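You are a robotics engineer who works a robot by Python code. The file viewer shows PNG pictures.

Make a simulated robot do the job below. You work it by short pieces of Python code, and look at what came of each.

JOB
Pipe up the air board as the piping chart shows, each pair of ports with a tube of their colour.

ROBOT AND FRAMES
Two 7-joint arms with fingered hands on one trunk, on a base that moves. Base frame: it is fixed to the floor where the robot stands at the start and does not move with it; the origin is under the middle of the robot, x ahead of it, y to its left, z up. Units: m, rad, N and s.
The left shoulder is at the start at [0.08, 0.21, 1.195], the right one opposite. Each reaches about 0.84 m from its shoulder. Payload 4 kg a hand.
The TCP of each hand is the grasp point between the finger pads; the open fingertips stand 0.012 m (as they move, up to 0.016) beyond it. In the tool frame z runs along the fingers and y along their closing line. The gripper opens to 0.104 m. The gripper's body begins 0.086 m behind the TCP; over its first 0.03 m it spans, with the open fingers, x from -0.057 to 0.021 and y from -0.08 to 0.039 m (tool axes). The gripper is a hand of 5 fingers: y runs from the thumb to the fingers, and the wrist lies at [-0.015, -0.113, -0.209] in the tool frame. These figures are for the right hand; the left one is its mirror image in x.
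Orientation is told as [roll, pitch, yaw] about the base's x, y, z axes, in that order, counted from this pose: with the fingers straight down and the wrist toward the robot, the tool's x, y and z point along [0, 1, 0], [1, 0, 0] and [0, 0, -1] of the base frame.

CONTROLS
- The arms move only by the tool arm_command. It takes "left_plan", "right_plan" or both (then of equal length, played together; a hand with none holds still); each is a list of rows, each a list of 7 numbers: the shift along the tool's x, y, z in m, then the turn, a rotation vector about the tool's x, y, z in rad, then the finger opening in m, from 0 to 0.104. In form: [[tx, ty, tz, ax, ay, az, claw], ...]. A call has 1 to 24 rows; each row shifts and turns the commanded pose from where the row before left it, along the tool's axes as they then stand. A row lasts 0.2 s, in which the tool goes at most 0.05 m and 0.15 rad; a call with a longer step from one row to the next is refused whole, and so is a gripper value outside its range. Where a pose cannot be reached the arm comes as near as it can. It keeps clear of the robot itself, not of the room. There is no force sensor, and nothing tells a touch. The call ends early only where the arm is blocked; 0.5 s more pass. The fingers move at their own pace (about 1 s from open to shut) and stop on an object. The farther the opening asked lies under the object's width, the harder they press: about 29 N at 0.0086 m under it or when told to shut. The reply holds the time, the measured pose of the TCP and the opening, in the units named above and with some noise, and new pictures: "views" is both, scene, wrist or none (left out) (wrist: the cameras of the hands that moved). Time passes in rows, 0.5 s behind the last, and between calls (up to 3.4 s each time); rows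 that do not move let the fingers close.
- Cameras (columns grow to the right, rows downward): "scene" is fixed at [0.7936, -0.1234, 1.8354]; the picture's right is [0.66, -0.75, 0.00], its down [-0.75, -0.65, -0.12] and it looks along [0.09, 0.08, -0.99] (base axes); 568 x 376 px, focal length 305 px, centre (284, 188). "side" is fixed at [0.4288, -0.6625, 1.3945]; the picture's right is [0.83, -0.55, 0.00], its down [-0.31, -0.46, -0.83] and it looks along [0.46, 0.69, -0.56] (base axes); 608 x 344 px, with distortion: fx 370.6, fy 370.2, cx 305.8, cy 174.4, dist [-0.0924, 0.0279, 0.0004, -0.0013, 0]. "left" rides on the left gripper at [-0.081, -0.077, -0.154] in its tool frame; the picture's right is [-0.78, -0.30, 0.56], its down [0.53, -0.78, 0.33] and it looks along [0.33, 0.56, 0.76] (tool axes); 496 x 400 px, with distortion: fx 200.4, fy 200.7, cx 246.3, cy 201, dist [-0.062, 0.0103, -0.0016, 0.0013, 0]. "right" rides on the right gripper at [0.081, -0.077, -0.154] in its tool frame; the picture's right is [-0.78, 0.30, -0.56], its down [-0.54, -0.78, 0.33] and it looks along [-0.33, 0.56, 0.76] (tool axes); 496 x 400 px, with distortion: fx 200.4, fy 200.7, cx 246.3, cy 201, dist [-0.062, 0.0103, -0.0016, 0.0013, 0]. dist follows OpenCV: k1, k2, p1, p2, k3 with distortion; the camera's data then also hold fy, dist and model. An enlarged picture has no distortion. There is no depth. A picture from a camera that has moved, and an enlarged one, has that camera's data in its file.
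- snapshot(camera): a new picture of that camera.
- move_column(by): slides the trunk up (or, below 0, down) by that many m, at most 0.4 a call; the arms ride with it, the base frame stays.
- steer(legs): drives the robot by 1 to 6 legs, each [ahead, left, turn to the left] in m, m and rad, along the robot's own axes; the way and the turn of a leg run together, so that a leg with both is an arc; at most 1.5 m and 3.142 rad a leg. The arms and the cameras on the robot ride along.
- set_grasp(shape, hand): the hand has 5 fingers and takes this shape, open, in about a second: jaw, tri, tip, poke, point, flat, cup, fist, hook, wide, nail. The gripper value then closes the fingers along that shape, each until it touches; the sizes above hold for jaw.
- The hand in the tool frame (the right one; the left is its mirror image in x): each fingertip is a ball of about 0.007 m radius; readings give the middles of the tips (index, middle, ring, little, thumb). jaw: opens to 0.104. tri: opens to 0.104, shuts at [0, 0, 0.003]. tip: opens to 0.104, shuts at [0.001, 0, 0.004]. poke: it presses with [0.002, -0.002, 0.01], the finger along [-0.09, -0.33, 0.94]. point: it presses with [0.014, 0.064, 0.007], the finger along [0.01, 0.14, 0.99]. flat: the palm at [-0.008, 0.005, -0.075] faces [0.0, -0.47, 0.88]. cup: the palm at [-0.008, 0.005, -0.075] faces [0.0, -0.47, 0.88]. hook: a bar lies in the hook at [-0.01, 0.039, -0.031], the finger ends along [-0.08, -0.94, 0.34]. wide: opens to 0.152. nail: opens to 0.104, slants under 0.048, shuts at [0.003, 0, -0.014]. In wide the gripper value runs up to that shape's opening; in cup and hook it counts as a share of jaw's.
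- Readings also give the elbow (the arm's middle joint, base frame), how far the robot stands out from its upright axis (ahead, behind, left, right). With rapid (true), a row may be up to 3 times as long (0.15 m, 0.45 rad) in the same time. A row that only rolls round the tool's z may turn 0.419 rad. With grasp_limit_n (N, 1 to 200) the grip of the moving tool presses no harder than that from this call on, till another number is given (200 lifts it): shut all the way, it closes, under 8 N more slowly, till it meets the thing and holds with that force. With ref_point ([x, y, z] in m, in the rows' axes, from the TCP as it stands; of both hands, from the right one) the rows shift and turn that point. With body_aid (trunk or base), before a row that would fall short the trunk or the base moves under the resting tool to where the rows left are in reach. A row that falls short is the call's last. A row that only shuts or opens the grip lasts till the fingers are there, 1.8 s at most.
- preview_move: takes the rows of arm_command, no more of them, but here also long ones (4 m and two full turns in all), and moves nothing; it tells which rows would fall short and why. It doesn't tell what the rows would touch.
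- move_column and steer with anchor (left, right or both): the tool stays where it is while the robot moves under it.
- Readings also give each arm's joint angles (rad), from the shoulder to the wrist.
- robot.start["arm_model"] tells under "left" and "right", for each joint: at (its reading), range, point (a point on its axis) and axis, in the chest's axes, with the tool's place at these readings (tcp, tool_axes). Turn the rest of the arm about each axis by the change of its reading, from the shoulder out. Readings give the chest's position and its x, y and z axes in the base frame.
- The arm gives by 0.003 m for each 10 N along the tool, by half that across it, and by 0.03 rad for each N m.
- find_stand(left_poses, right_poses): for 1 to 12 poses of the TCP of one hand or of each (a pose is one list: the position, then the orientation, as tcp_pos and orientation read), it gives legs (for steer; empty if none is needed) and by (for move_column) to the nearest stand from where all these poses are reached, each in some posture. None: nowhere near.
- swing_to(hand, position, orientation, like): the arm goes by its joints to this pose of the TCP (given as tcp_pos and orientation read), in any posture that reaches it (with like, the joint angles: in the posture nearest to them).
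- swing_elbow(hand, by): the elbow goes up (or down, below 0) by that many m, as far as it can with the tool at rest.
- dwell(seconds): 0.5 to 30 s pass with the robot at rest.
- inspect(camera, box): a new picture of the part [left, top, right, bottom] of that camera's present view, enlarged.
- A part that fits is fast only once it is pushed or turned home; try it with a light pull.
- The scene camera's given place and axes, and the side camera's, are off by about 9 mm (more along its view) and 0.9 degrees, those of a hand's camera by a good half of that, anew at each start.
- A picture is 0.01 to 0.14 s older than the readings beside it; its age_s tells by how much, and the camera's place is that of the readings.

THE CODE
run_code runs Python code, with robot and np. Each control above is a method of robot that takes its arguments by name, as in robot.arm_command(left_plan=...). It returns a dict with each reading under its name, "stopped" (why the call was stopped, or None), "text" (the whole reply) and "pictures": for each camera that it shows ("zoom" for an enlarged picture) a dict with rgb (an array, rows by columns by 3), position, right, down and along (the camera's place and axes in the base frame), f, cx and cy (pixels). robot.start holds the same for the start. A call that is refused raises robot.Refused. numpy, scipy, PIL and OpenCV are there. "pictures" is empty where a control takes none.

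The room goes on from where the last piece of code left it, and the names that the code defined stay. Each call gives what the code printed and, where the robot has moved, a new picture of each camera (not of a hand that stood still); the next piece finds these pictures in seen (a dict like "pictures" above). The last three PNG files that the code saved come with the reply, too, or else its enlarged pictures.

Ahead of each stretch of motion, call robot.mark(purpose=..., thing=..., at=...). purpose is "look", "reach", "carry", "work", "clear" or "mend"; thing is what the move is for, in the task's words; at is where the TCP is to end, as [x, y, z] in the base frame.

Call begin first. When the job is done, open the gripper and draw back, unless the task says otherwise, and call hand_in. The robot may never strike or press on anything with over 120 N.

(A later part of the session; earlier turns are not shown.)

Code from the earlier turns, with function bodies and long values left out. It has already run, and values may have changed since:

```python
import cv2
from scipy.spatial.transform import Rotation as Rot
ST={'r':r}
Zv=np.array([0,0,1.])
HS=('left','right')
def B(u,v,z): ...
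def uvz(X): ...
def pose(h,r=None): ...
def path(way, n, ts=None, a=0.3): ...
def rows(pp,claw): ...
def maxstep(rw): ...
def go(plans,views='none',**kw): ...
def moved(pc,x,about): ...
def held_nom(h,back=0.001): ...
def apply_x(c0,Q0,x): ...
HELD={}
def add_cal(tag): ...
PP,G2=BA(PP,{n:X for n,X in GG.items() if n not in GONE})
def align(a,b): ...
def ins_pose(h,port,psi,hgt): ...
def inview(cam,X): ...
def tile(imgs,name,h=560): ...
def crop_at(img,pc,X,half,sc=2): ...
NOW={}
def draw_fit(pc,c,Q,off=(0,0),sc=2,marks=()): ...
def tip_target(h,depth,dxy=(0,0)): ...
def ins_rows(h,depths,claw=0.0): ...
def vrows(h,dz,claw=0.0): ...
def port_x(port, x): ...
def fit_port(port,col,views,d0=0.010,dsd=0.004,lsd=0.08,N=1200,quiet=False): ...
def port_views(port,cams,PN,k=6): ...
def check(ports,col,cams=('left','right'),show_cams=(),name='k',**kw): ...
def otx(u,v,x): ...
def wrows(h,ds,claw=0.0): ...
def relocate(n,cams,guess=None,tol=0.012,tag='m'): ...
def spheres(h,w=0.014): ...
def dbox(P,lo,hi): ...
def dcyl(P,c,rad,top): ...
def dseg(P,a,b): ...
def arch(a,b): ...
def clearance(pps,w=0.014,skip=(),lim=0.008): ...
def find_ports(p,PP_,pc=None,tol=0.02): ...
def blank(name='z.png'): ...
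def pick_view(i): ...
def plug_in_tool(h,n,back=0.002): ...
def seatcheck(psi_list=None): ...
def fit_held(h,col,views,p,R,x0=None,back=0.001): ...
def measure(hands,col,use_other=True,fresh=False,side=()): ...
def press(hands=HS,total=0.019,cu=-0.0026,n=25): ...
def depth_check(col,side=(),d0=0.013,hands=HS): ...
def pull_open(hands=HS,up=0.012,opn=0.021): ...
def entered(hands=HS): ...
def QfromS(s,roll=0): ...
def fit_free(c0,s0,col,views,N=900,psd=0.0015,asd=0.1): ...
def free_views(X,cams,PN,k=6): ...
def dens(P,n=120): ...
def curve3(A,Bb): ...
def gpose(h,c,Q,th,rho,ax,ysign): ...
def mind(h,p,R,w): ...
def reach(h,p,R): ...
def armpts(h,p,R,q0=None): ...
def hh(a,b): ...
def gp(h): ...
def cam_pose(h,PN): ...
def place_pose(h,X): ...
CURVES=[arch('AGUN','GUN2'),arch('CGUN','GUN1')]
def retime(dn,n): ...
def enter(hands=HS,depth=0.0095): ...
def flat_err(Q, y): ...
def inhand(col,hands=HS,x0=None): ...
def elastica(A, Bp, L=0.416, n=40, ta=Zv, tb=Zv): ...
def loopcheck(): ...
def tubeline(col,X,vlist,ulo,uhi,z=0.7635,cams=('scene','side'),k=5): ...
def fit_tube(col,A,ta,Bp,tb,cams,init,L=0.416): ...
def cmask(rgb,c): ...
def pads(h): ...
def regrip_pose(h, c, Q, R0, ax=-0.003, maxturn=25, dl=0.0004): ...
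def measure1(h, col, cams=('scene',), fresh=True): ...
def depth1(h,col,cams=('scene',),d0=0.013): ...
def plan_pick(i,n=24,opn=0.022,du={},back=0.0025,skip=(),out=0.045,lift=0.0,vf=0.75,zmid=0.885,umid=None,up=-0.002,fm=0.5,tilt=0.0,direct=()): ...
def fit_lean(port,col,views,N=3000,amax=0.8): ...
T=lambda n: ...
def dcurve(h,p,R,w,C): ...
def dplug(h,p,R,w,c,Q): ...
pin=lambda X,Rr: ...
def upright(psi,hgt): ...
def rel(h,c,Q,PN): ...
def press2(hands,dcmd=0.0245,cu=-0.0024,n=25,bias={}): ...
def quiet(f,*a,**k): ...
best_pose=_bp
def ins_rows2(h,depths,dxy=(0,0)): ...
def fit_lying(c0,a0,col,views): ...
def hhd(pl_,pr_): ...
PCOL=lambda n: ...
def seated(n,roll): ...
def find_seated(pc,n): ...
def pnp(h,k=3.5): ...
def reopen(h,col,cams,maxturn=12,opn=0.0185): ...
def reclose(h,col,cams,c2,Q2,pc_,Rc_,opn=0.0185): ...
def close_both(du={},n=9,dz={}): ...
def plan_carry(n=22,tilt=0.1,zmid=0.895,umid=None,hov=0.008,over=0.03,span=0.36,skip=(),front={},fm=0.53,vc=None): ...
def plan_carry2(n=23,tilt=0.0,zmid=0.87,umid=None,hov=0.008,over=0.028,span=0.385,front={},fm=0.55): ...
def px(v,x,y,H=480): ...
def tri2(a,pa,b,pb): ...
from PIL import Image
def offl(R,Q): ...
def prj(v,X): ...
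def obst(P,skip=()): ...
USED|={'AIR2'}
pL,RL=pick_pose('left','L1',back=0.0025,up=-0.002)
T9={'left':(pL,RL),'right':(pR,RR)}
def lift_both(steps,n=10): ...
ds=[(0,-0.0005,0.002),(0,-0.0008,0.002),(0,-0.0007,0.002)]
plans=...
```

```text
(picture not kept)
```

```python
robot.mark(purpose='work',thing='push the blue plugs into AIR 1 and B IN',at=tip_target('left',0.014)[0].tolist())
D=[-0.005,-0.002,0.001,0.0035,0.005,0.0058]
go({'left':ins_rows2('left',D,(0.0002,0.0002)),'right':ins_rows2('right',D,(0.0003,0))})
measure1('left','b',cams=('side','scene'),fresh=False);measure1('right','b',cams=('scene',),fresh=False);ok=entered()
```

```text
t 350.9 stopped None chest [0.433, 0.0686, 1.1948]
  left uvz [1.0514 0.4058 0.8249] ori [-0.718, 0.045, 0.591] w 0.0122 tips [-0.0009, 0.0135, 0.0036] [-0.0007, -0.0122, 0.003] elb [0.59 0.36 0.91]
  right uvz [1.0006 0.1623 0.8277] ori [0.695, -0.01, -1.203] w 0.0089 tips [0.0008, 0.0104, 0.0047] [-0.0006, -0.0142, 0.003] elb [0.56 0.03 0.92]
["left joints allow a turn about the tool's z of: [2.094, -2.094]", "right joints allow a turn about the tool's z of: [2.793, -1.047]"]
left pnp 0 ports 4 plugs; shift [-0.7 -0.1  0.4] rot [-0.1  0.1 -0.7] rms 0.53
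left shift mm [0.2 1.  0.9] roll,pitch,yaw deg [-18.4  -0.5   3.9] offs [-0.1 -0.4  0.3 -0.1] score [138.5, 137.9, 137.7]
  == left AIR1 tip-port mm (u,v,z) [ 1.4  0.4 -4.1] lean deg [ 2.  -0.3]
left gap 0.0257 plug beyond index/thumb (mm) [0.2 0.8] axial [1.8 2.1]
right pnp 0 ports 7 plugs; shift [-1.2  0.   0.7] rot [ 0.3 -0.2  1.1] rms 0.63
right shift mm [ 2.  -0.4 -1.7] roll,pitch,yaw deg [ 9.8 -0.5  2. ] offs [ 0.1 -0.2] score [97.6, 97.5, 97.1]
  == right BIN tip-port mm (u,v,z) [ 1.4 -0.  -4.2] lean deg [ 0.7 -2.6]
right gap 0.0247 plug beyond index/thumb (mm) [0.5 2.7] axial [2.7 3.1]
entered True
at 351 s; pictures: scene, right, left, side, m_left.png, m_right.png, z.png
```

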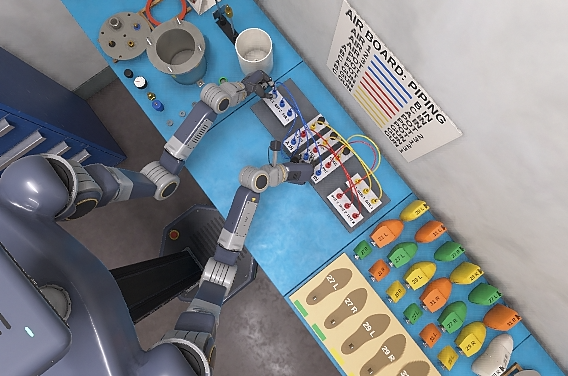

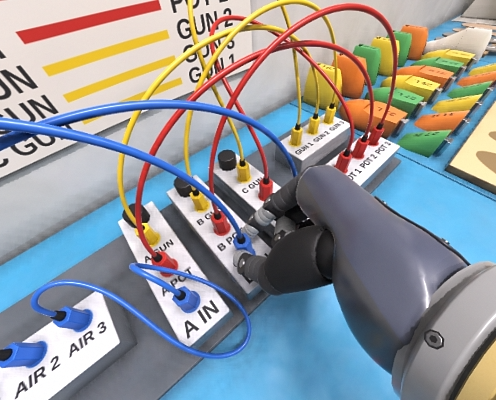

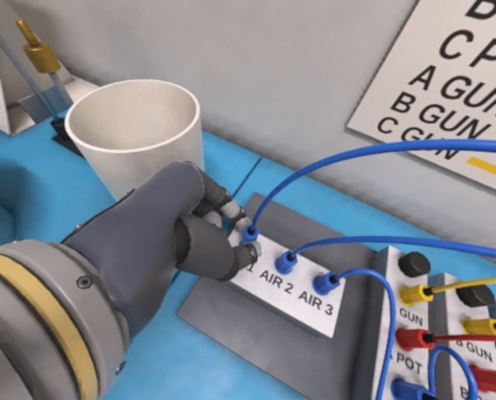

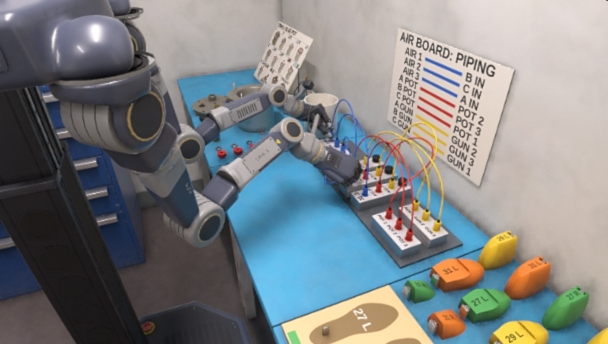

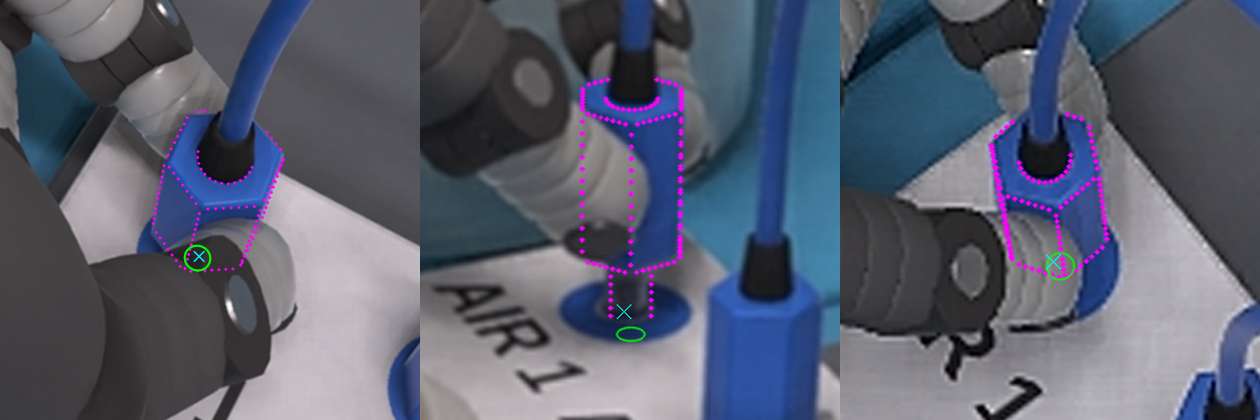

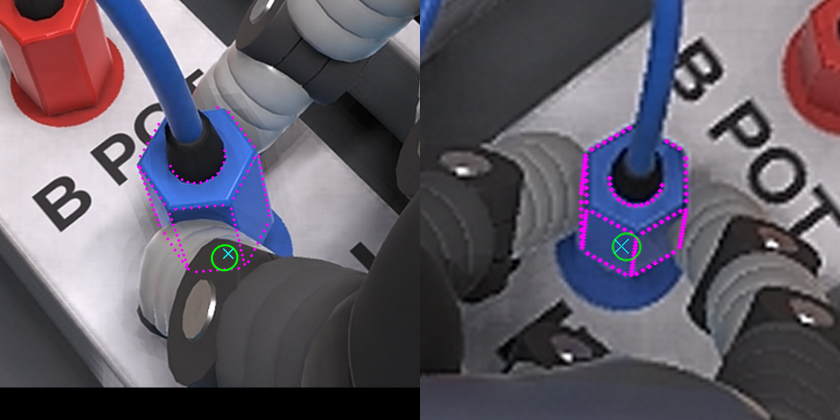

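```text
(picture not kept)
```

```python
N=NOW['left'];cw=N['tip']-0.026*N['s'];s=B(0.02,0,-1);s/=np.linalg.norm(s);N['s']=s;N['tip']=cw+0.026*s
print(uvz(N['tip']-PP['AIR1']))
press2(('left',),dcmd=0.0245,bias={'left':(0.0004,0.0002)})
depth1('left','b',('side','scene'))
```

```text
[ 0.001   0.0005 -0.0042]
t 352.4 stopped None chest [0.4313, 0.069, 1.1949]
  left uvz [1.0506 0.4061 0.8139] ori [-0.713, 0.048, 0.594] w 0.0113 tips [-0.0008, 0.0117, 0.003] [-0.0018, -0.0114, 0.0021] elb [0.59 0.36 0.91]
  right uvz [1.0003 0.1621 0.8275] ori [0.695, -0.01, -1.203] w 0.0088 tips [0.0021, 0.0124, 0.0042] [0.0003, -0.0125, 0.0027] elb [0.56 0.03 0.92]
["left joints allow a turn about the tool's z of: [1.92, -2.094]"]
left pnp 0 ports 4 plugs; shift [-1.8 -0.1 -0.1] rot [ 0.2  0.1 -1.2] rms 0.51
  ## AIR1 off mm [-0.1  0.6] depth 14.3 lean [-1.2 -0.6] roll -16 offs [-0.4 -0.1 -0.2 -0.2  0.   0.1] score [119, 119] alt depth 14.4
at 352 s; pictures: scene, left, side, d_left.png, z.png
```

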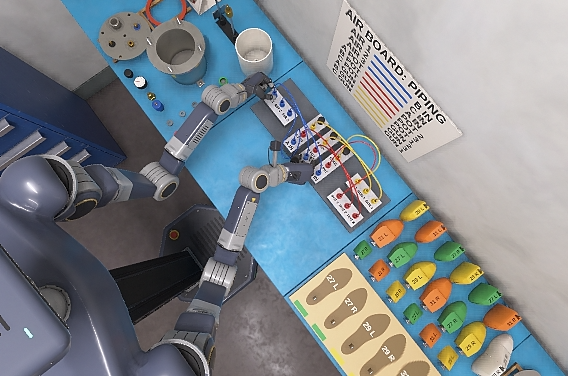

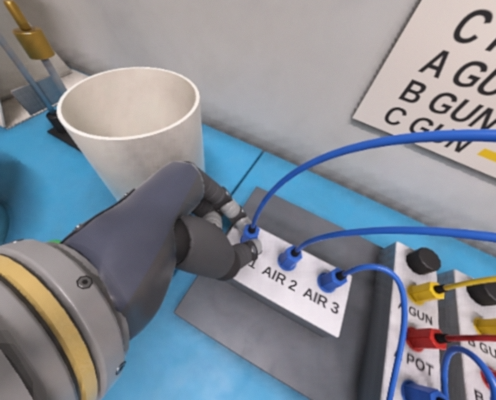

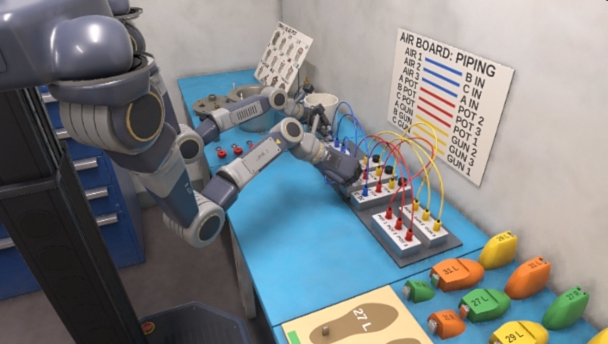

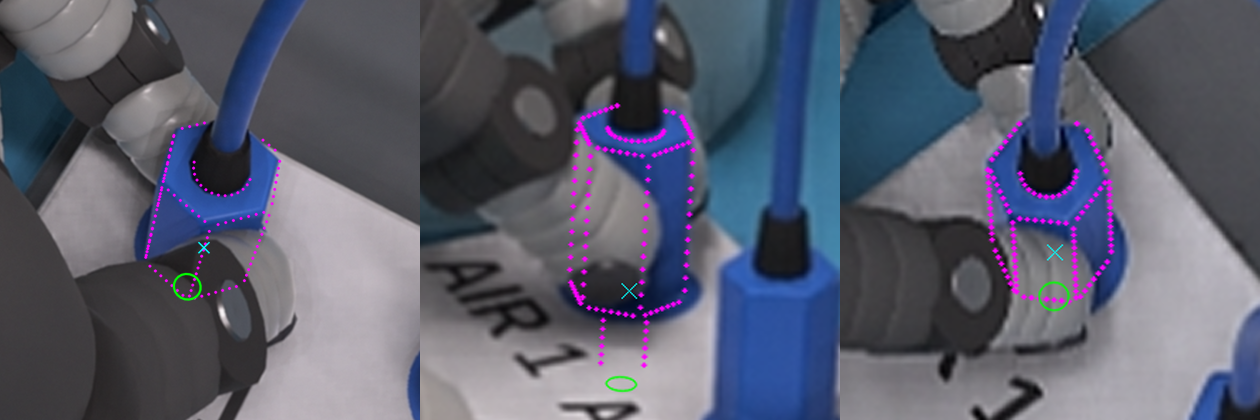

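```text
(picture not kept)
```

```python
robot.mark(purpose='work',thing='light pull on the blue plug in AIR 1',at=(pose('left')[0]+0.005*Zv).tolist())
pull_open(('left',),up=0.012)
depth1('left','b',('side','scene'));USED|={'AIR1'}
measure1('right','b',cams=('scene',),fresh=True)
```

```text
t 354.5 stopped None chest [0.4318, 0.0691, 1.1954]
  left uvz [1.0506 0.4053 0.8164] ori [-0.704, 0.061, 0.593] w 0.0229 tips [0.0006, 0.0176, 0.0034] [-0.0003, -0.0179, 0.0027] elb [0.59 0.36 0.91]
  right uvz [1.0007 0.1624 0.8275] ori [0.695, -0.01, -1.203] w 0.0086 tips [0.0021, 0.0124, 0.0042] [0.0003, -0.0125, 0.0027] elb [0.57 0.02 0.92]
["left joints allow a turn about the tool's z of: [2.094, -2.094]"]
left pnp 0 ports 4 plugs; shift [-1.2  0.2 -0.9] rot [ 0.6  0.  -0.7] rms 0.49
  ## AIR1 off mm [0.5 0.1] depth 13.9 lean [ 1.9 -0.6] roll -9 offs [-0.3  0.1  0.2 -0.1  0.2  0.1] score [153, 152] alt depth 13.8
right pnp 0 ports 7 plugs; shift [-1.3  0.1  0.6] rot [ 0.4 -0.2  0.9] rms 0.6
right shift mm [ 1.4  0.1 -1.2] roll,pitch,yaw deg [18.4 -2.8  1.8] offs [ 0.3 -0.1] score [100.9, 100.6, 99.2]
  == right BIN tip-port mm (u,v,z) [ 0.2 -1.1 -3.8] lean deg [-1.3 -3.6]
right gap 0.025 plug beyond index/thumb (mm) [-0.8  1.6] axial [3.4 3.4]
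at 354 s; pictures: scene, left, side, d_left.png, m_right.png, z.png
```

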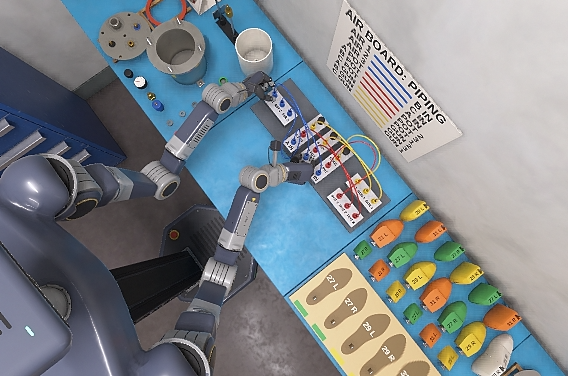

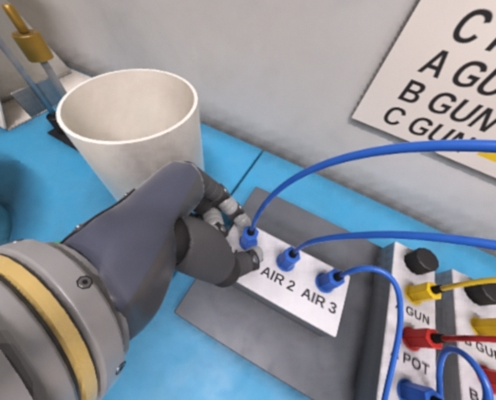

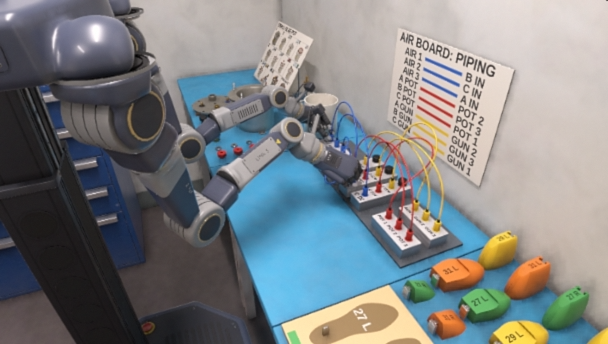

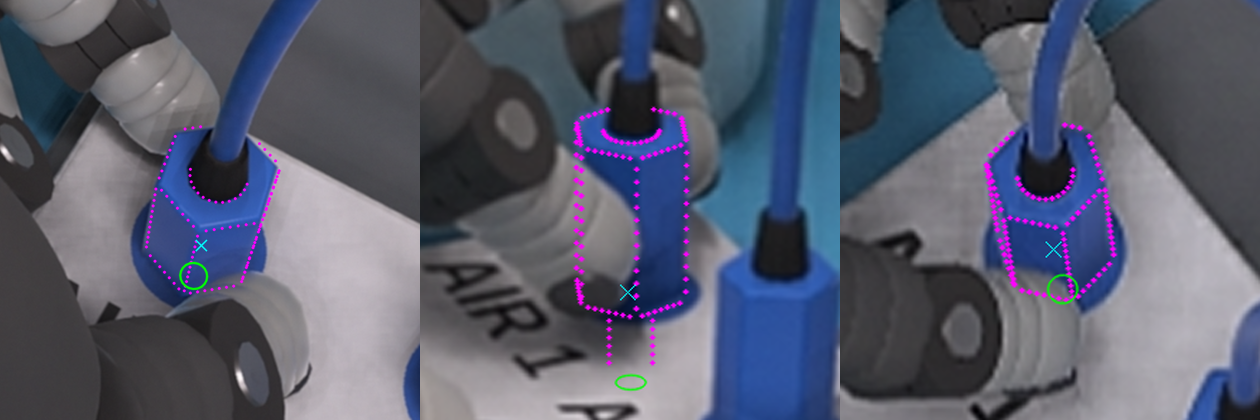

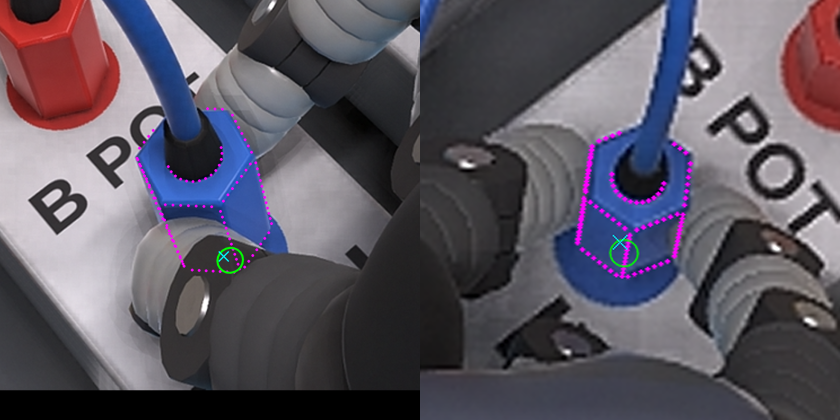

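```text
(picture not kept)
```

```python
N=NOW['right'];cw=N['tip']-0.026*N['s'];s=B(-0.008,-0.048,-1);s/=np.linalg.norm(s);N['s']=s;N['tip']=cw+0.026*s
print(uvz(N['tip']-PP['BIN']))
robot.mark(purpose='work',thing='push the blue plug into B IN',at=tip_target('right',0.014)[0].tolist())
press2(('right',),dcmd=0.0245,bias={'right':(0.0004,-0.0001)})
depth1('right','b',('scene',))
```

```text
[ 0.0006 -0.0008 -0.0039]
t 356.0 stopped None chest [0.4314, 0.0705, 1.1938]
  left uvz [1.0501 0.4053 0.8167] ori [-0.704, 0.061, 0.593] w 0.0215 tips [0.0006, 0.0176, 0.0034] [0.0, -0.0189, 0.0026] elb [0.59 0.37 0.91]
  right uvz [1.     0.1608 0.8143] ori [0.737, 0.02, -1.209] w 0.0072 tips [0.0014, 0.0101, 0.0041] [0.002, -0.0116, 0.0034] elb [0.56 0.02 0.91]
["right joints allow a turn about the tool's z of: [3.142, -1.047]"]
right pnp 0 ports 7 plugs; shift [-1.2  0.2 -0.3] rot [0.2 0.2 0.3] rms 0.66
  ## BIN off mm [ 0.2 -0.7] depth 14.3 lean [-0.2  1.5] roll 22 offs [ 0.2 -0.   0.2 -0. ] score [97, 97] alt depth 14.5
at 356 s; pictures: scene, right, side, d_right.png, z.png
```

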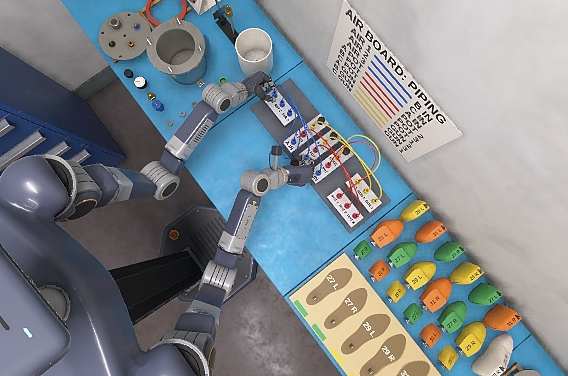

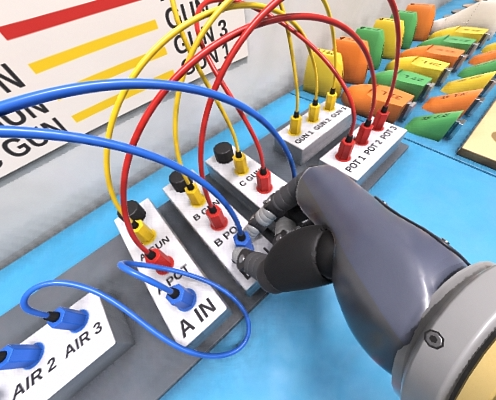

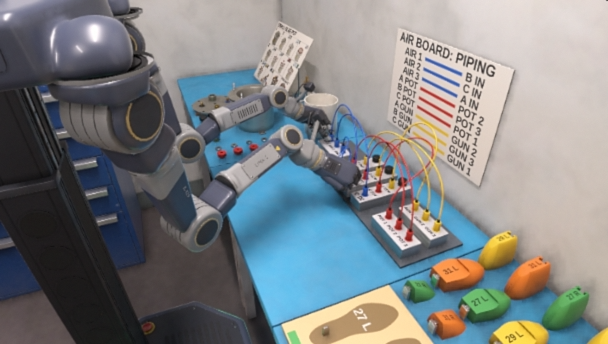

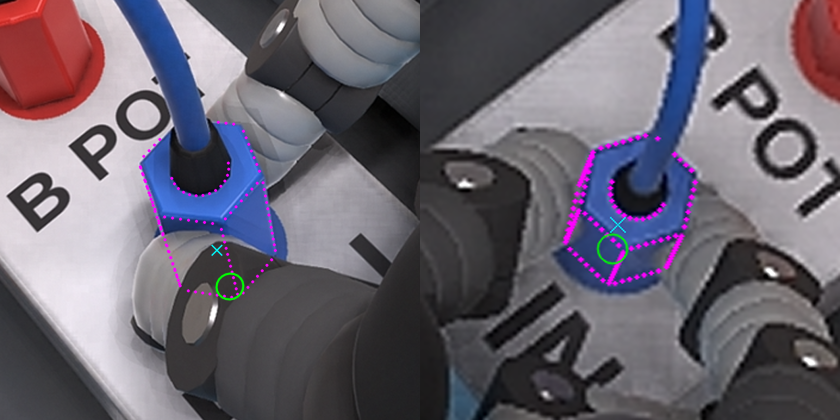

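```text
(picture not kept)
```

```python
robot.mark(purpose='work',thing='light pull on the blue plug in B IN',at=(pose('right')[0]+0.005*Zv).tolist())
pull_open(('right',),up=0.012)
depth1('right','b',('scene',));USED|={'BIN'}
# plan the withdrawal (nothing moves)
A=uvz(PP['AIR1'])+[0,0,0.031];Bp=uvz(PP['BIN'])+[0,0,0.031]
CB3=fit_tube('b',A,np.array([0,0,1.]),Bp,np.array([0,0,1.]),('scene','side','left','right'),[(1.05,0.39,0.93),(1.025,0.28,0.99),(1.0,0.18,0.93)])
print(CB3[::5].round(3))
```

```text
t 358.3 stopped None chest [0.4327, 0.0685, 1.1945]
  left uvz [1.0507 0.4053 0.8163] ori [-0.704, 0.061, 0.593] w 0.0215 tips [0.0006, 0.0176, 0.0034] [0.0, -0.0189, 0.0026] elb [0.59 0.36 0.91]
  right uvz [0.9998 0.1615 0.8172] ori [0.719, 0.025, -1.209] w 0.0206 tips [0.0004, 0.0176, 0.0049] [-0.0004, -0.0189, 0.0029] elb [0.56 0.03 0.91]
["right joints allow a turn about the tool's z of: [2.967, -1.047]"]
right pnp 0 ports 7 plugs; shift [-0.4 -1.6 -0.2] rot [-0.4  0.2  0.8] rms 0.68
  ## BIN off mm [ 0.4 -0.1] depth 14.2 lean [1.5 0.3] roll 17 offs [ 0.2 -0.1  0.1 -0.1] score [116, 116] alt depth 14.0
[[1.053 0.404 0.831]
 [1.061 0.398 0.87 ]
 [1.074 0.38  0.901]
 [1.076 0.353 0.926]
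 [1.064 0.317 0.946]
 [1.046 0.277 0.956]
 [1.032 0.237 0.954]
 [1.02  0.202 0.939]
 [1.01  0.179 0.908]
 [1.004 0.167 0.866]]
at 358 s; pictures: scene, right, side, d_right.png, z.png
```

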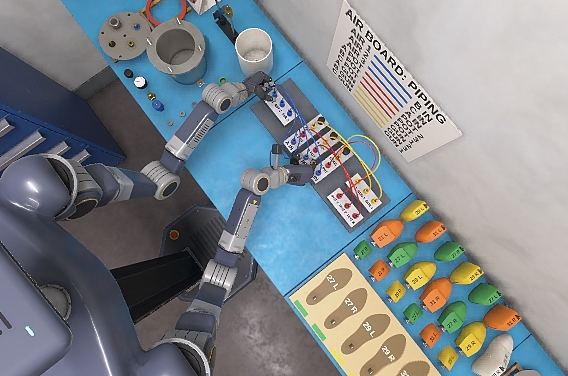

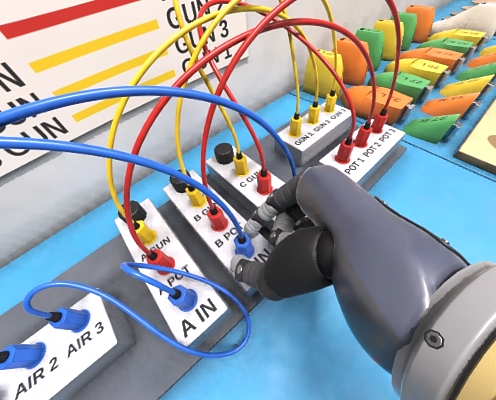

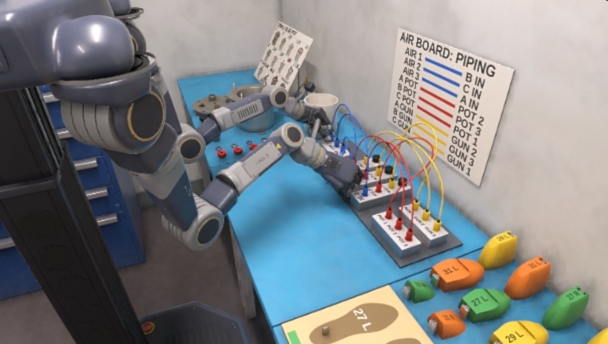

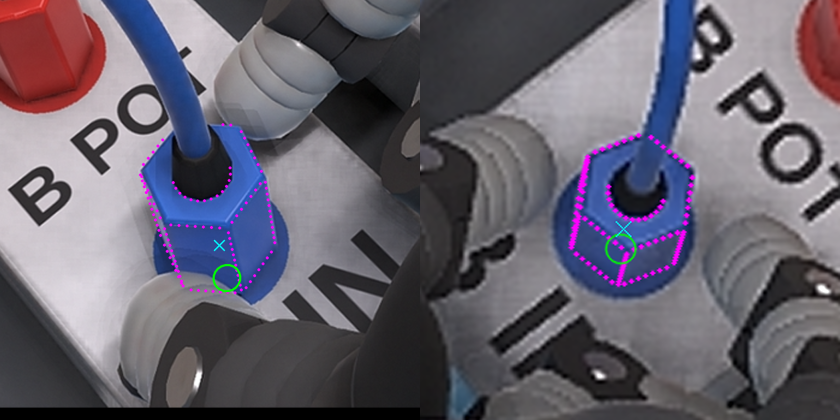

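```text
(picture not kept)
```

```python
CURVES.append(CB3)
pps={};n=13
for h,end in (('left',B(0.86,0.40,0.92)),('right',B(0.83,0.05,0.91))):
    p0,R0=best_pose(h);sg=1 if h=='left' else -1
    Re=Rot.from_rotvec(Zv*(-sg*0.25)).as_matrix()@R0
    pps[h]=path([(p0,R0),(p0-0.048*R0[:,2],R0),(end,Re)],120,ts=[0,0.36,1],a=0.25)
pps=retime(pps,n)
claw=np.r_[[0.022]*5,np.linspace(0.03,0.08,n-5)]
plans={h:rows(pps[h],claw) for h in HS};print([np.round(maxstep(p),3) for p in plans.values()])
for k in range(n+1): print(k,[mind(h,*pps[h][k],claw[max(k-1,0)]) for h in HS],hhd(pps['left'][k],pps['right'][k])[0])
print(robot.preview_move(left_plan=plans['left'],right_plan=plans['right'])['text'][:200])
```

```text
left pnp 0 ports 5 plugs; shift [-1.5 -0.  -0.1] rot [ 0.1  0.1 -1.8] rms 0.64
[array([0.033, 0.05 ]), array([0.03, 0.05])]
0 [((0.0017, 'AIR1', 'tt'), (0.014, 'tube8', 'tt')), ((0.0004, 'BIN', 'tt'), (0.0124, 'tube8', 'tt'))] 0.138
1 [((0.0001, 'AIR1', 'tt'), (0.011, 'tube8', 'tt')), ((0.0004, 'BIN', 'tt'), (0.0107, 'tube8', 'tt'))] 0.141
2 [((-0.0011, 'AIR1', 'tt'), (0.0066, 'tube8', 'tt')), ((0.0012, 'BIN', 'tt'), (0.0082, 'tube8', 'tt'))] 0.149
3 [((0.0059, 'AIR1', 'tt'), (0.0094, 'tube8', 'tt')), ((0.0075, 'BIN', 'tt'), (0.0105, 'tube8', 'tt'))] 0.16
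4 [((0.0172, 'AIR1', 'tt'), (0.0178, 'tube8', 'tt')), ((0.0176, 'BIN', 'tt'), (0.0159, 'tube7', 'ipip'))] 0.171
5 [((0.0286, 'AIR1', 'tt'), (0.0273, 'tube8', 'tt')), ((0.0301, 'BIN', 'tt'), (0.022, 'tube7', 'idip'))] 0.179
6 [((0.0381, 'AIR1', 'it'), (0.035, 'tube8', 'it')), ((0.0333, 'CIN', 'it'), (0.0255, 'tube7', 'it'))] 0.188
7 [((0.0483, 'cup', 'ipip'), (0.0452, 'tube8', 'it')), ((0.0433, 'CIN', 'it'), (0.0337, 'tube7', 'it'))] 0.199
8 [((0.0643, 'cup', 'ipip'), (0.06, 'tube8', 'it')), ((0.0597, 'CIN', 'it'), (0.0505, 'tube7', 'it'))] 0.213
9 [((0.0844, 'cup', 'idip'), (0.0798, 'tube8', 'it')), ((0.0813, 'CIN', 'it'), (0.0733, 'tube7', 'it'))] 0.228
10 [((0.1041, 'blkAIR', 'it'), (0.104, 'tube8', 'it')), ((0.1055, 'blkC', 'it'), (0.0999, 'tube7', 'it'))] 0.246
11 [((0.1265, 'blkAIR', 'it'), (0.1298, 'tube8', 'it')), ((0.1269, 'blkC', 'it'), (0.1272, 'tube7', 'it'))] 0.262
12 [((0.1441, 'plate', 'it'), (0.1499, 'tube8', 'it')), ((0.1396, 'blkPOT', 'it'), (0.143, 'tube5', 'it'))] 0.275
13 [((0.1491, 'plate', 'it'), (0.1574, 'tube8', 'it')), ((0.1446, 'blkPOT', 'it'), (0.1462, 'tube5', 'it'))] 0.28
every row is in reach
left fingertips at the last pose, as now bent (base frame): [[0.937, 0.23, 0.916], [0.906, 0.261, 0.95], [0.897, 0.277, 0.946], [0.892, 0.289, 0.944], [0.903, 0.219, 0.919]]
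righ
at 358 s; pictures: scene, side, 3456_zoom.png, 3457_zoom.png, 3458_zoom.png
```

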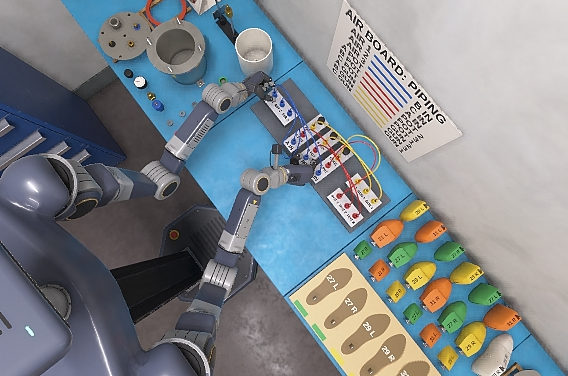

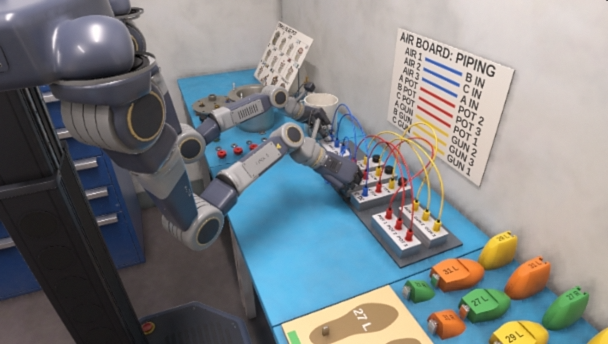

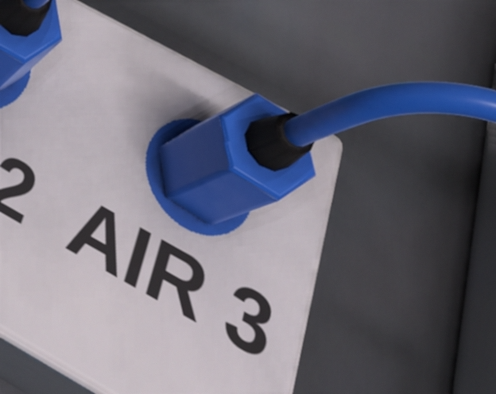

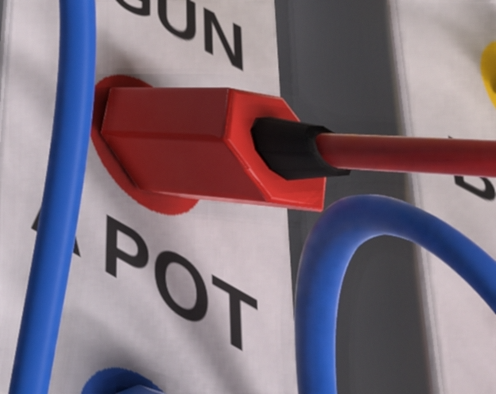

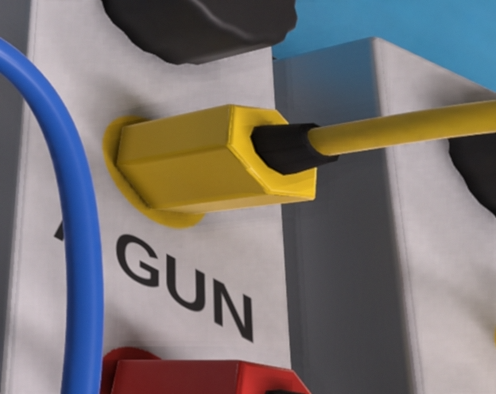

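```python
claw=np.r_[[0.028]*5,np.linspace(0.034,0.08,n-5)]
plans={h:rows(pps[h],claw) for h in HS}
robot.mark(purpose='clear',thing='the air board',at=pps['left'][-1][0].tolist())
go(plans)
def zo(cam,box,fn):
    z=robot.inspect(camera=cam,box=box)['pictures']['zoom']['rgb'];im=Image.fromarray(np.asarray(z).astype(np.uint8));im.resize((im.width*2,im.height*2),Image.LANCZOS).save(fn)
zo('side',[300,95,490,275],'a.png');zo('scene',[245,75,405,240],'b.png');blank()
```

```text
t 361.5 stopped None chest [0.4313, 0.0692, 1.1955]
  left uvz [0.8605 0.3997 0.9207] ori [-0.702, 0.056, 0.344] w 0.0826 tips [0.0007, 0.0469, 0.0044] [0.0001, -0.0483, 0.0034] elb [0.48 0.35 0.89]
  right uvz [0.83   0.0488 0.9087] ori [0.724, 0.024, -0.956] w 0.0807 tips [0.0003, 0.047, 0.0038] [0.0003, -0.0477, 0.0024] elb [ 0.42 -0.12  0.91]
["left joints allow a turn about the tool's z of: [3.665, -0.873]", "right joints allow a turn about the tool's z of: [0.873, -1.745]"]
at 362 s; pictures: scene, right, left, side, a.png, b.png, z.png
```

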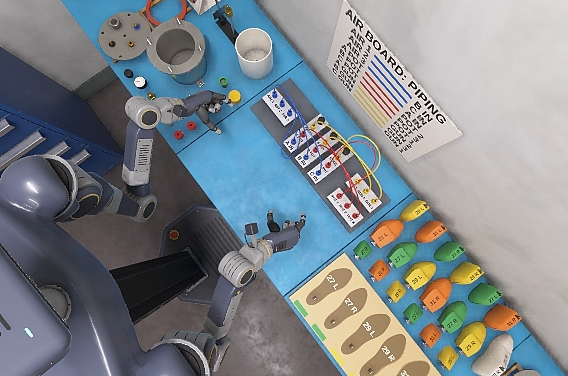

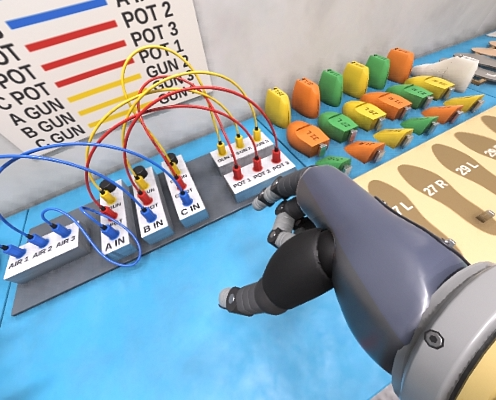

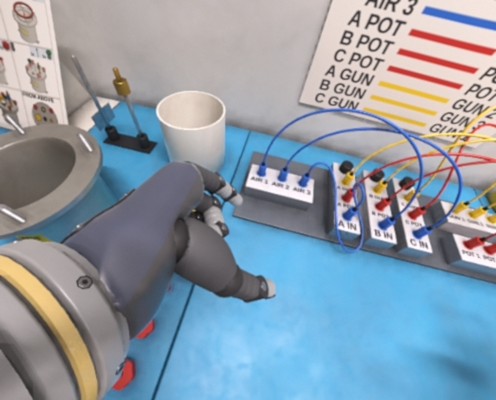

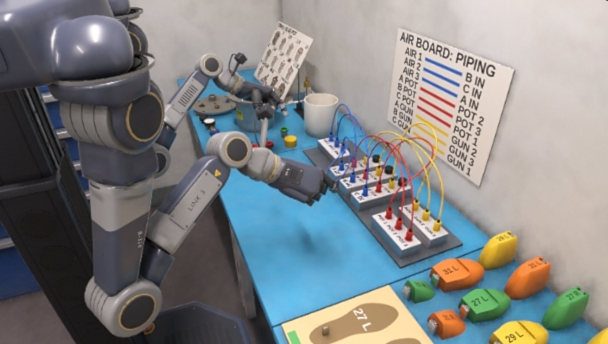

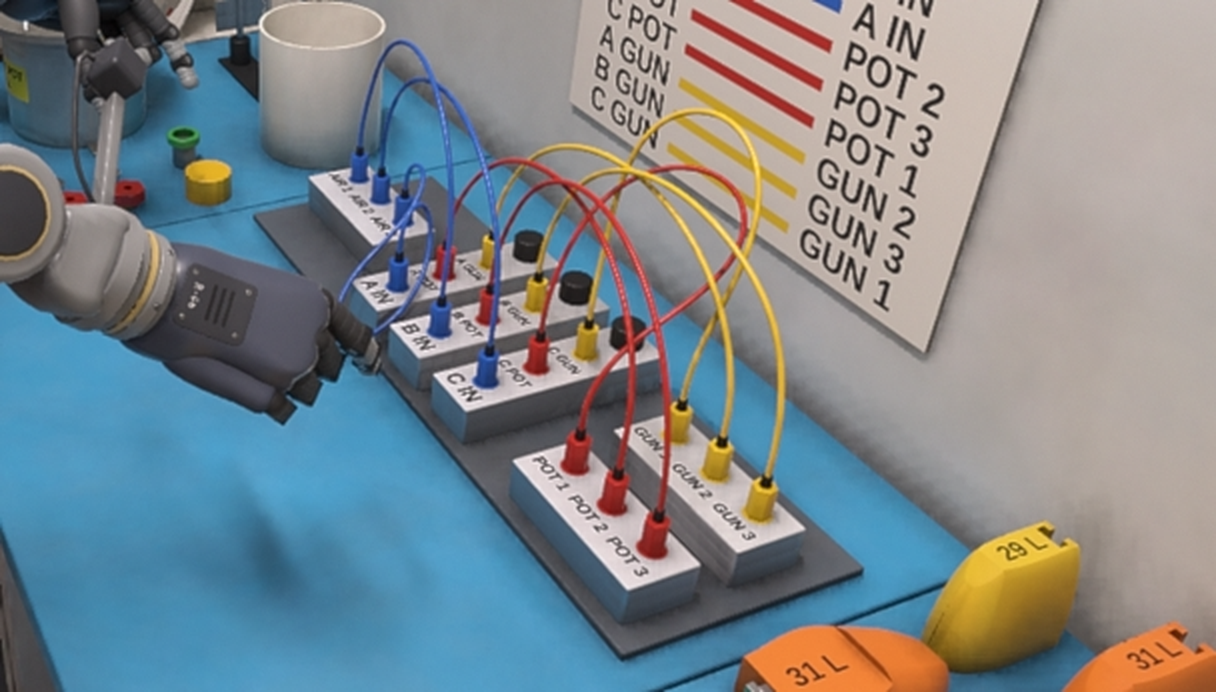

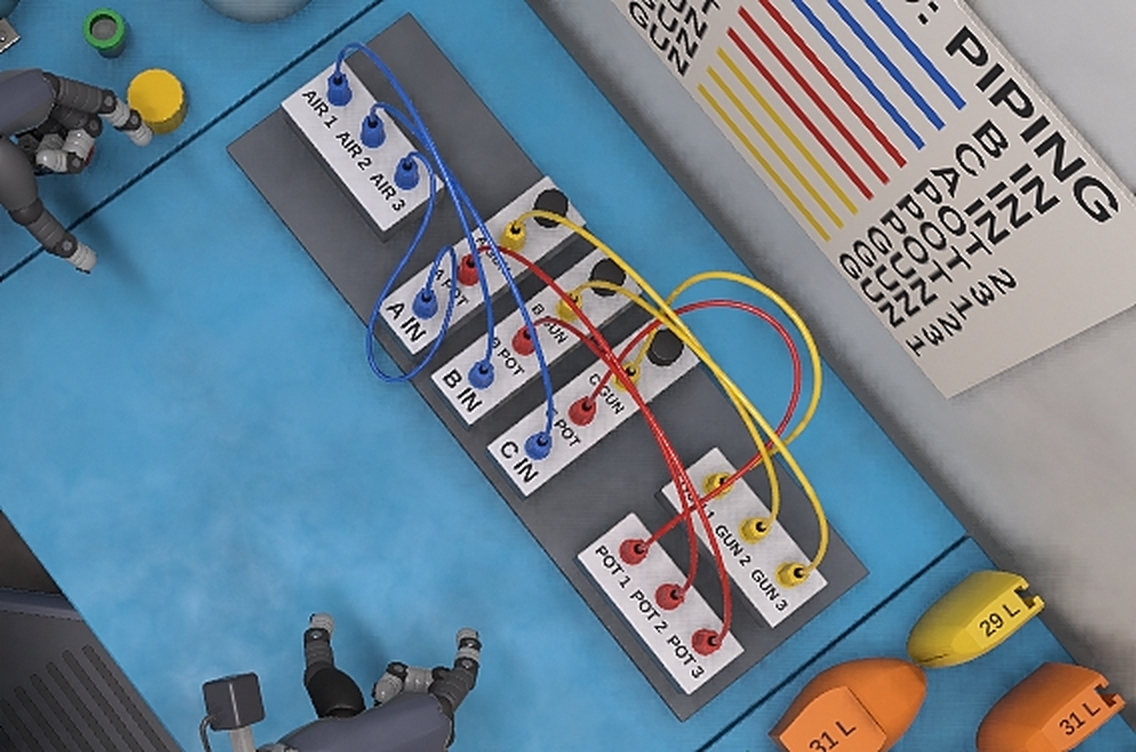

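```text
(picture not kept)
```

```python
PN={k:pnp(k) for k in HS};ims=[]
for port in ['AIR1','AIR2','AIR3','AIN','BIN','CIN','APOT','BPOT','CPOT','POT1','POT2','POT3','AGUN','BGUN','CGUN','GUN1','GUN2','GUN3']:
    col='r' if 'POT' in port else 'y' if 'GUN' in port else 'b'
    vs=port_views(port,['side','right','scene'],PN);c_,Q_,x=fit_port(port,col,vs,d0=0.012,dsd=0.003,lsd=0.04,N=250)
    v=vs[0];ims.append(np.asarray(Image.fromarray(np.asarray(crop_at(cv2.resize(np.asarray(v['rgb']).astype(np.uint8),None,fx=3,fy=3,interpolation=cv2.INTER_CUBIC),v,c_,0.026,3))).resize((260,260))))
Image.fromarray(np.vstack([np.hstack(ims[i:i+6]) for i in (0,6,12)])).save('a.png')
s0=np.asarray(robot.start['pictures']['scene']['rgb']).astype(np.uint8);s1=np.asarray(robot.snapshot(camera='scene')['pictures']['scene']['rgb']).astype(np.uint8)
Image.fromarray(np.hstack([s0,s1])).resize((1704,564),Image.LANCZOS).save('b.png')
z=robot.inspect(camera='side',box=[385,20,525,190])['pictures']['zoom']['rgb'];Image.fromarray(np.asarray(z).astype(np.uint8)).save('c.png')
```

```text
left pnp 0 ports 7 plugs; shift [ 1.2 -0.  -0. ] rot [ 0.5 -0.4  0.1] rms 0.43
right pnp 0 ports 7 plugs; shift [-1.4 -0.1 -0.1] rot [ 0.   0.5 -0.3] rms 0.36
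  ## AIR1 off mm [-0.1 -0.2] depth 14.1 lean [ 0.3 -1. ] roll -7 offs [ 0.2 -0.   0.3  0.1 -0.   0.1] score [173, 172] alt depth 14.4
  ## AIR2 off mm [-0.1  0.1] depth 14.9 lean [-1.  -0.7] roll 31 offs [-0.2 -0.   0.  -0.1 -0.1  0.1] score [167, 167] alt depth 14.7
  ## AIR3 off mm [0.  0.1] depth 14.2 lean [-0.7  0.6] roll -28 offs [-0.  -0.1  0.1  0.  -0.1  0. ] score [162, 160] alt depth 14.7
  ## AIN off mm [0.3 0. ] depth 14.7 lean [ 0.2 -1. ] roll -9 offs [-0.   0.2  0.1 -0.   0.2  0.2] score [173, 170] alt depth 15.1
  ## BIN off mm [ 0.2 -0.3] depth 14.5 lean [ 0.1 -0.3] roll 19 offs [ 0.2 -0.1 -0.1  0.2 -0.   0.1] score [170, 170] alt depth 14.6
  ## CIN off mm [-0.1  0.1] depth 14.2 lean [-0.7  1.1] roll 4 offs [ 0.3 -0.  -0.   0.1 -0.1  0.1] score [179, 178] alt depth 14.4
  ## APOT off mm [-0.4 -0.1] depth 15.1 lean [-3.9 -2.1] roll 12 offs [-0.1 -0.1 -0.2 -0.1  0.1  0.8] score [142, 141] alt depth 14.5
  ## BPOT off mm [-0.1  0.4] depth 14.7 lean [-0.5 -0.3] roll -6 offs [ 0.2 -0.1 -0.  -0.  -0.2  0.1] score [150, 150] alt depth 14.8
  ## CPOT off mm [-0.   0.2] depth 14.5 lean [-1.2  0.2] roll 7 offs [ 0.1 -0.2 -0.1 -0.1 -0.1  0. ] score [167, 167] alt depth 14.5
  ## POT1 off mm [0.1 0.3] depth 14.2 lean [-0.2  1.5] roll 21 offs [ 0.1  0.  -0.3 -0.   0.   0.1] score [181, 181] alt depth 14.2
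  ## POT2 off mm [-0.1 -0.4] depth 14.7 lean [-1.5 -1. ] roll 20 offs [-0.   0.1  0.1 -0.1 -0.1  0.2] score [175, 175] alt depth 14.5
  ## POT3 off mm [ 0.2 -0.1] depth 14.5 lean [ 0.2 -0.7] roll 23 offs [ 0.1  0.1 -0.  -0.2 -0.1  0.3] score [179, 178] alt depth 14.6
  ## AGUN off mm [-0.1  0. ] depth 14.5 lean [-1.7 -0.3] roll 4 offs [-0.  -0.1  0.1  0.1 -0.1  0.1] score [159, 159] alt depth 14.6
  ## BGUN off mm [-0.6  0.2] depth 14.4 lean [-2.  -1.6] roll 11 offs [-0.1  0.   0.2 -0.  -0.2  0. ] score [157, 155] alt depth 14.9
  ## CGUN off mm [-0.3  0.2] depth 14.4 lean [-0.3 -0.3] roll 8 offs [-0.1 -0.1  0.   0.1  0.  -0.1] score [140, 140] alt depth 14.6
  ## GUN1 off mm [-0.1  0. ] depth 14.3 lean [-0.5  1.1] roll 30 offs [-0.  -0.1  0.1  0.1  0.1  0.1] score [167, 167] alt depth 14.2
  ## GUN2 off mm [ 0. -0.] depth 14.7 lean [-0.3 -0.3] roll -20 offs [-0.  -0.1 -0.  -0.1 -0.   0.1] score [180, 180] alt depth 14.6
  ## GUN3 off mm [-0.1  0. ] depth 14.6 lean [-1.   0.9] roll -11 offs [ 0.  -0.1  0.   0.1  0.1  0.2] score [179, 179] alt depth 14.7
at 362 s; pictures: a.png, b.png, c.png
```

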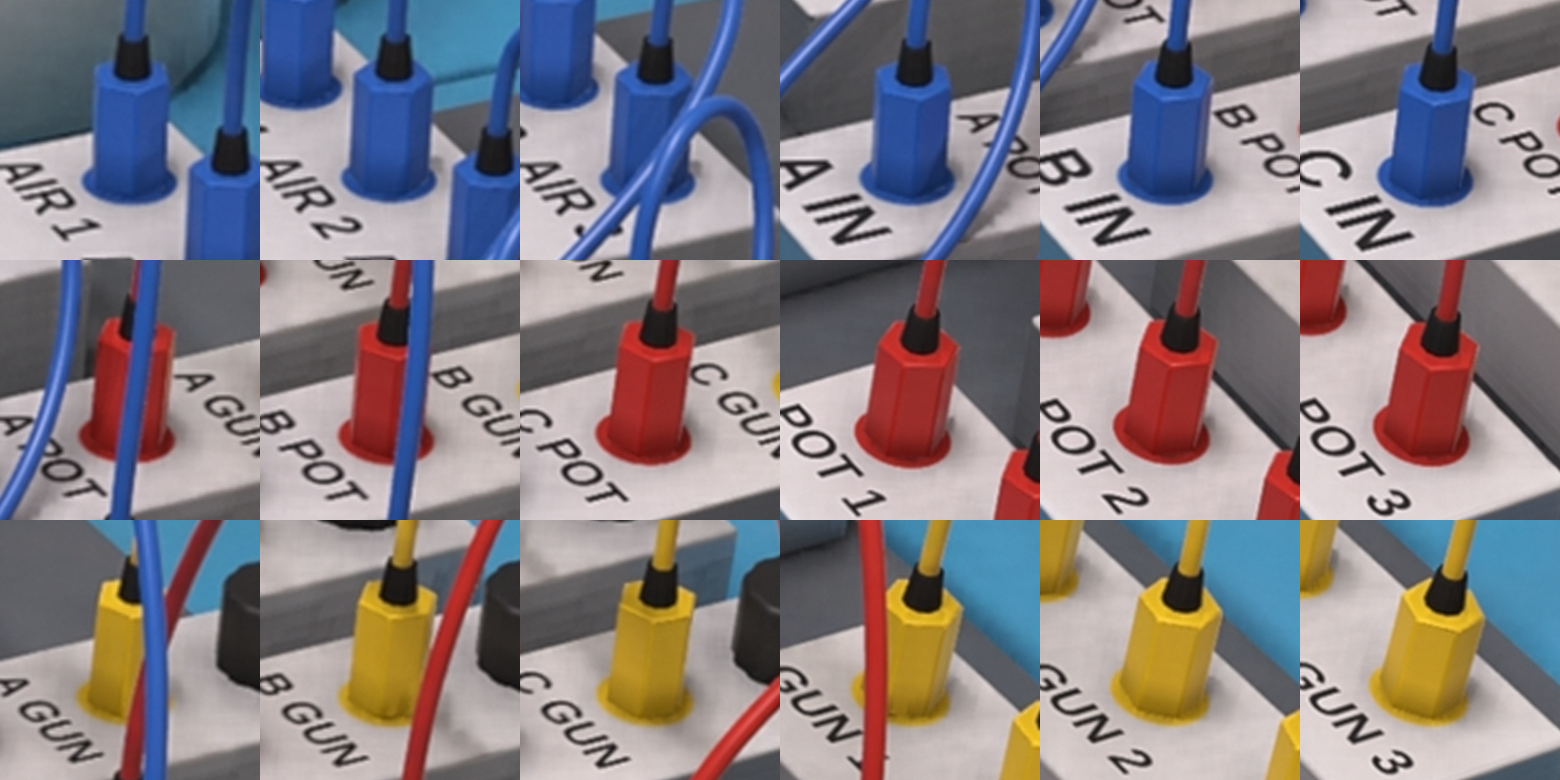

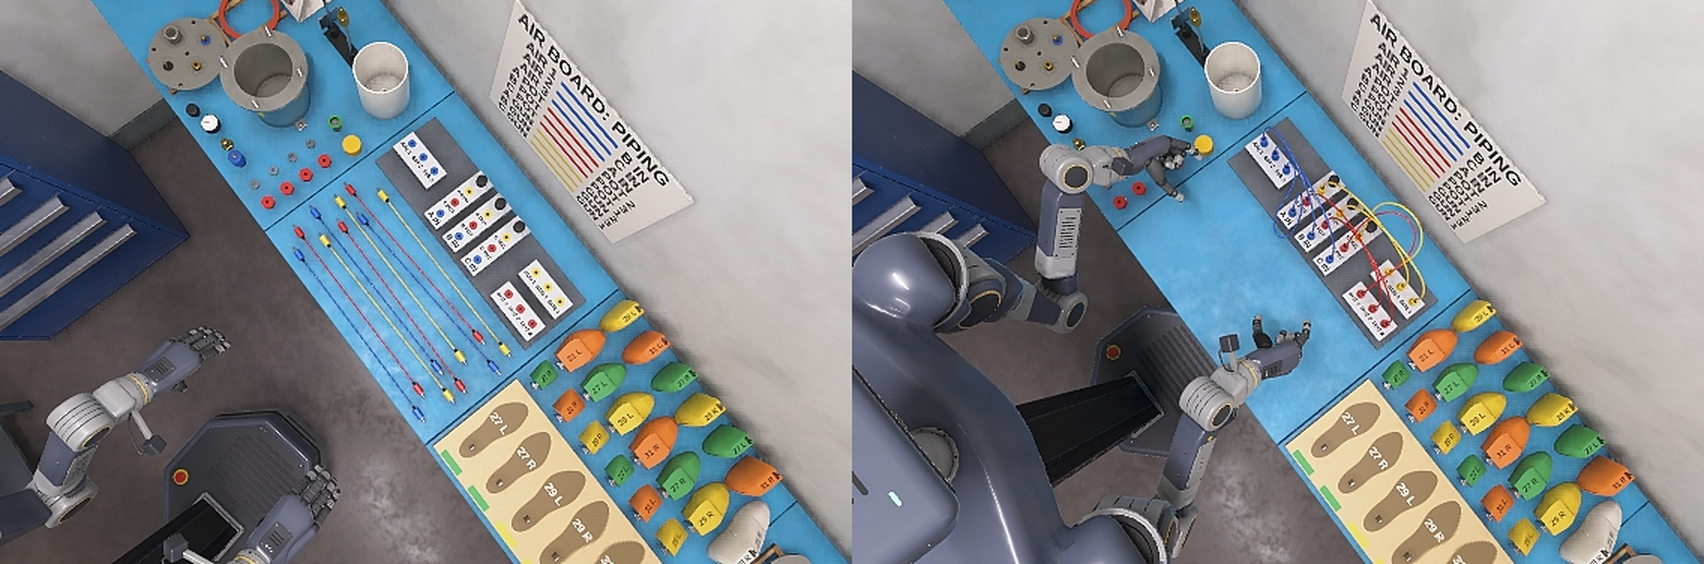

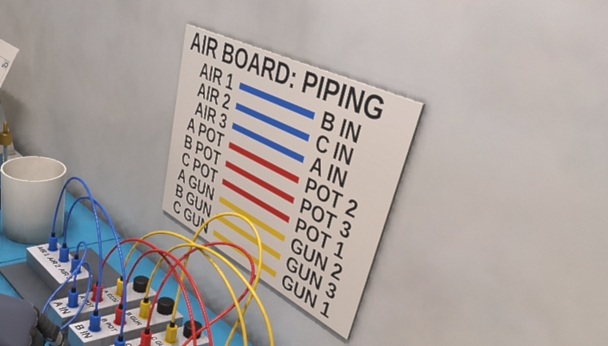

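Request:
hand_in()

```text
Handed in.
```

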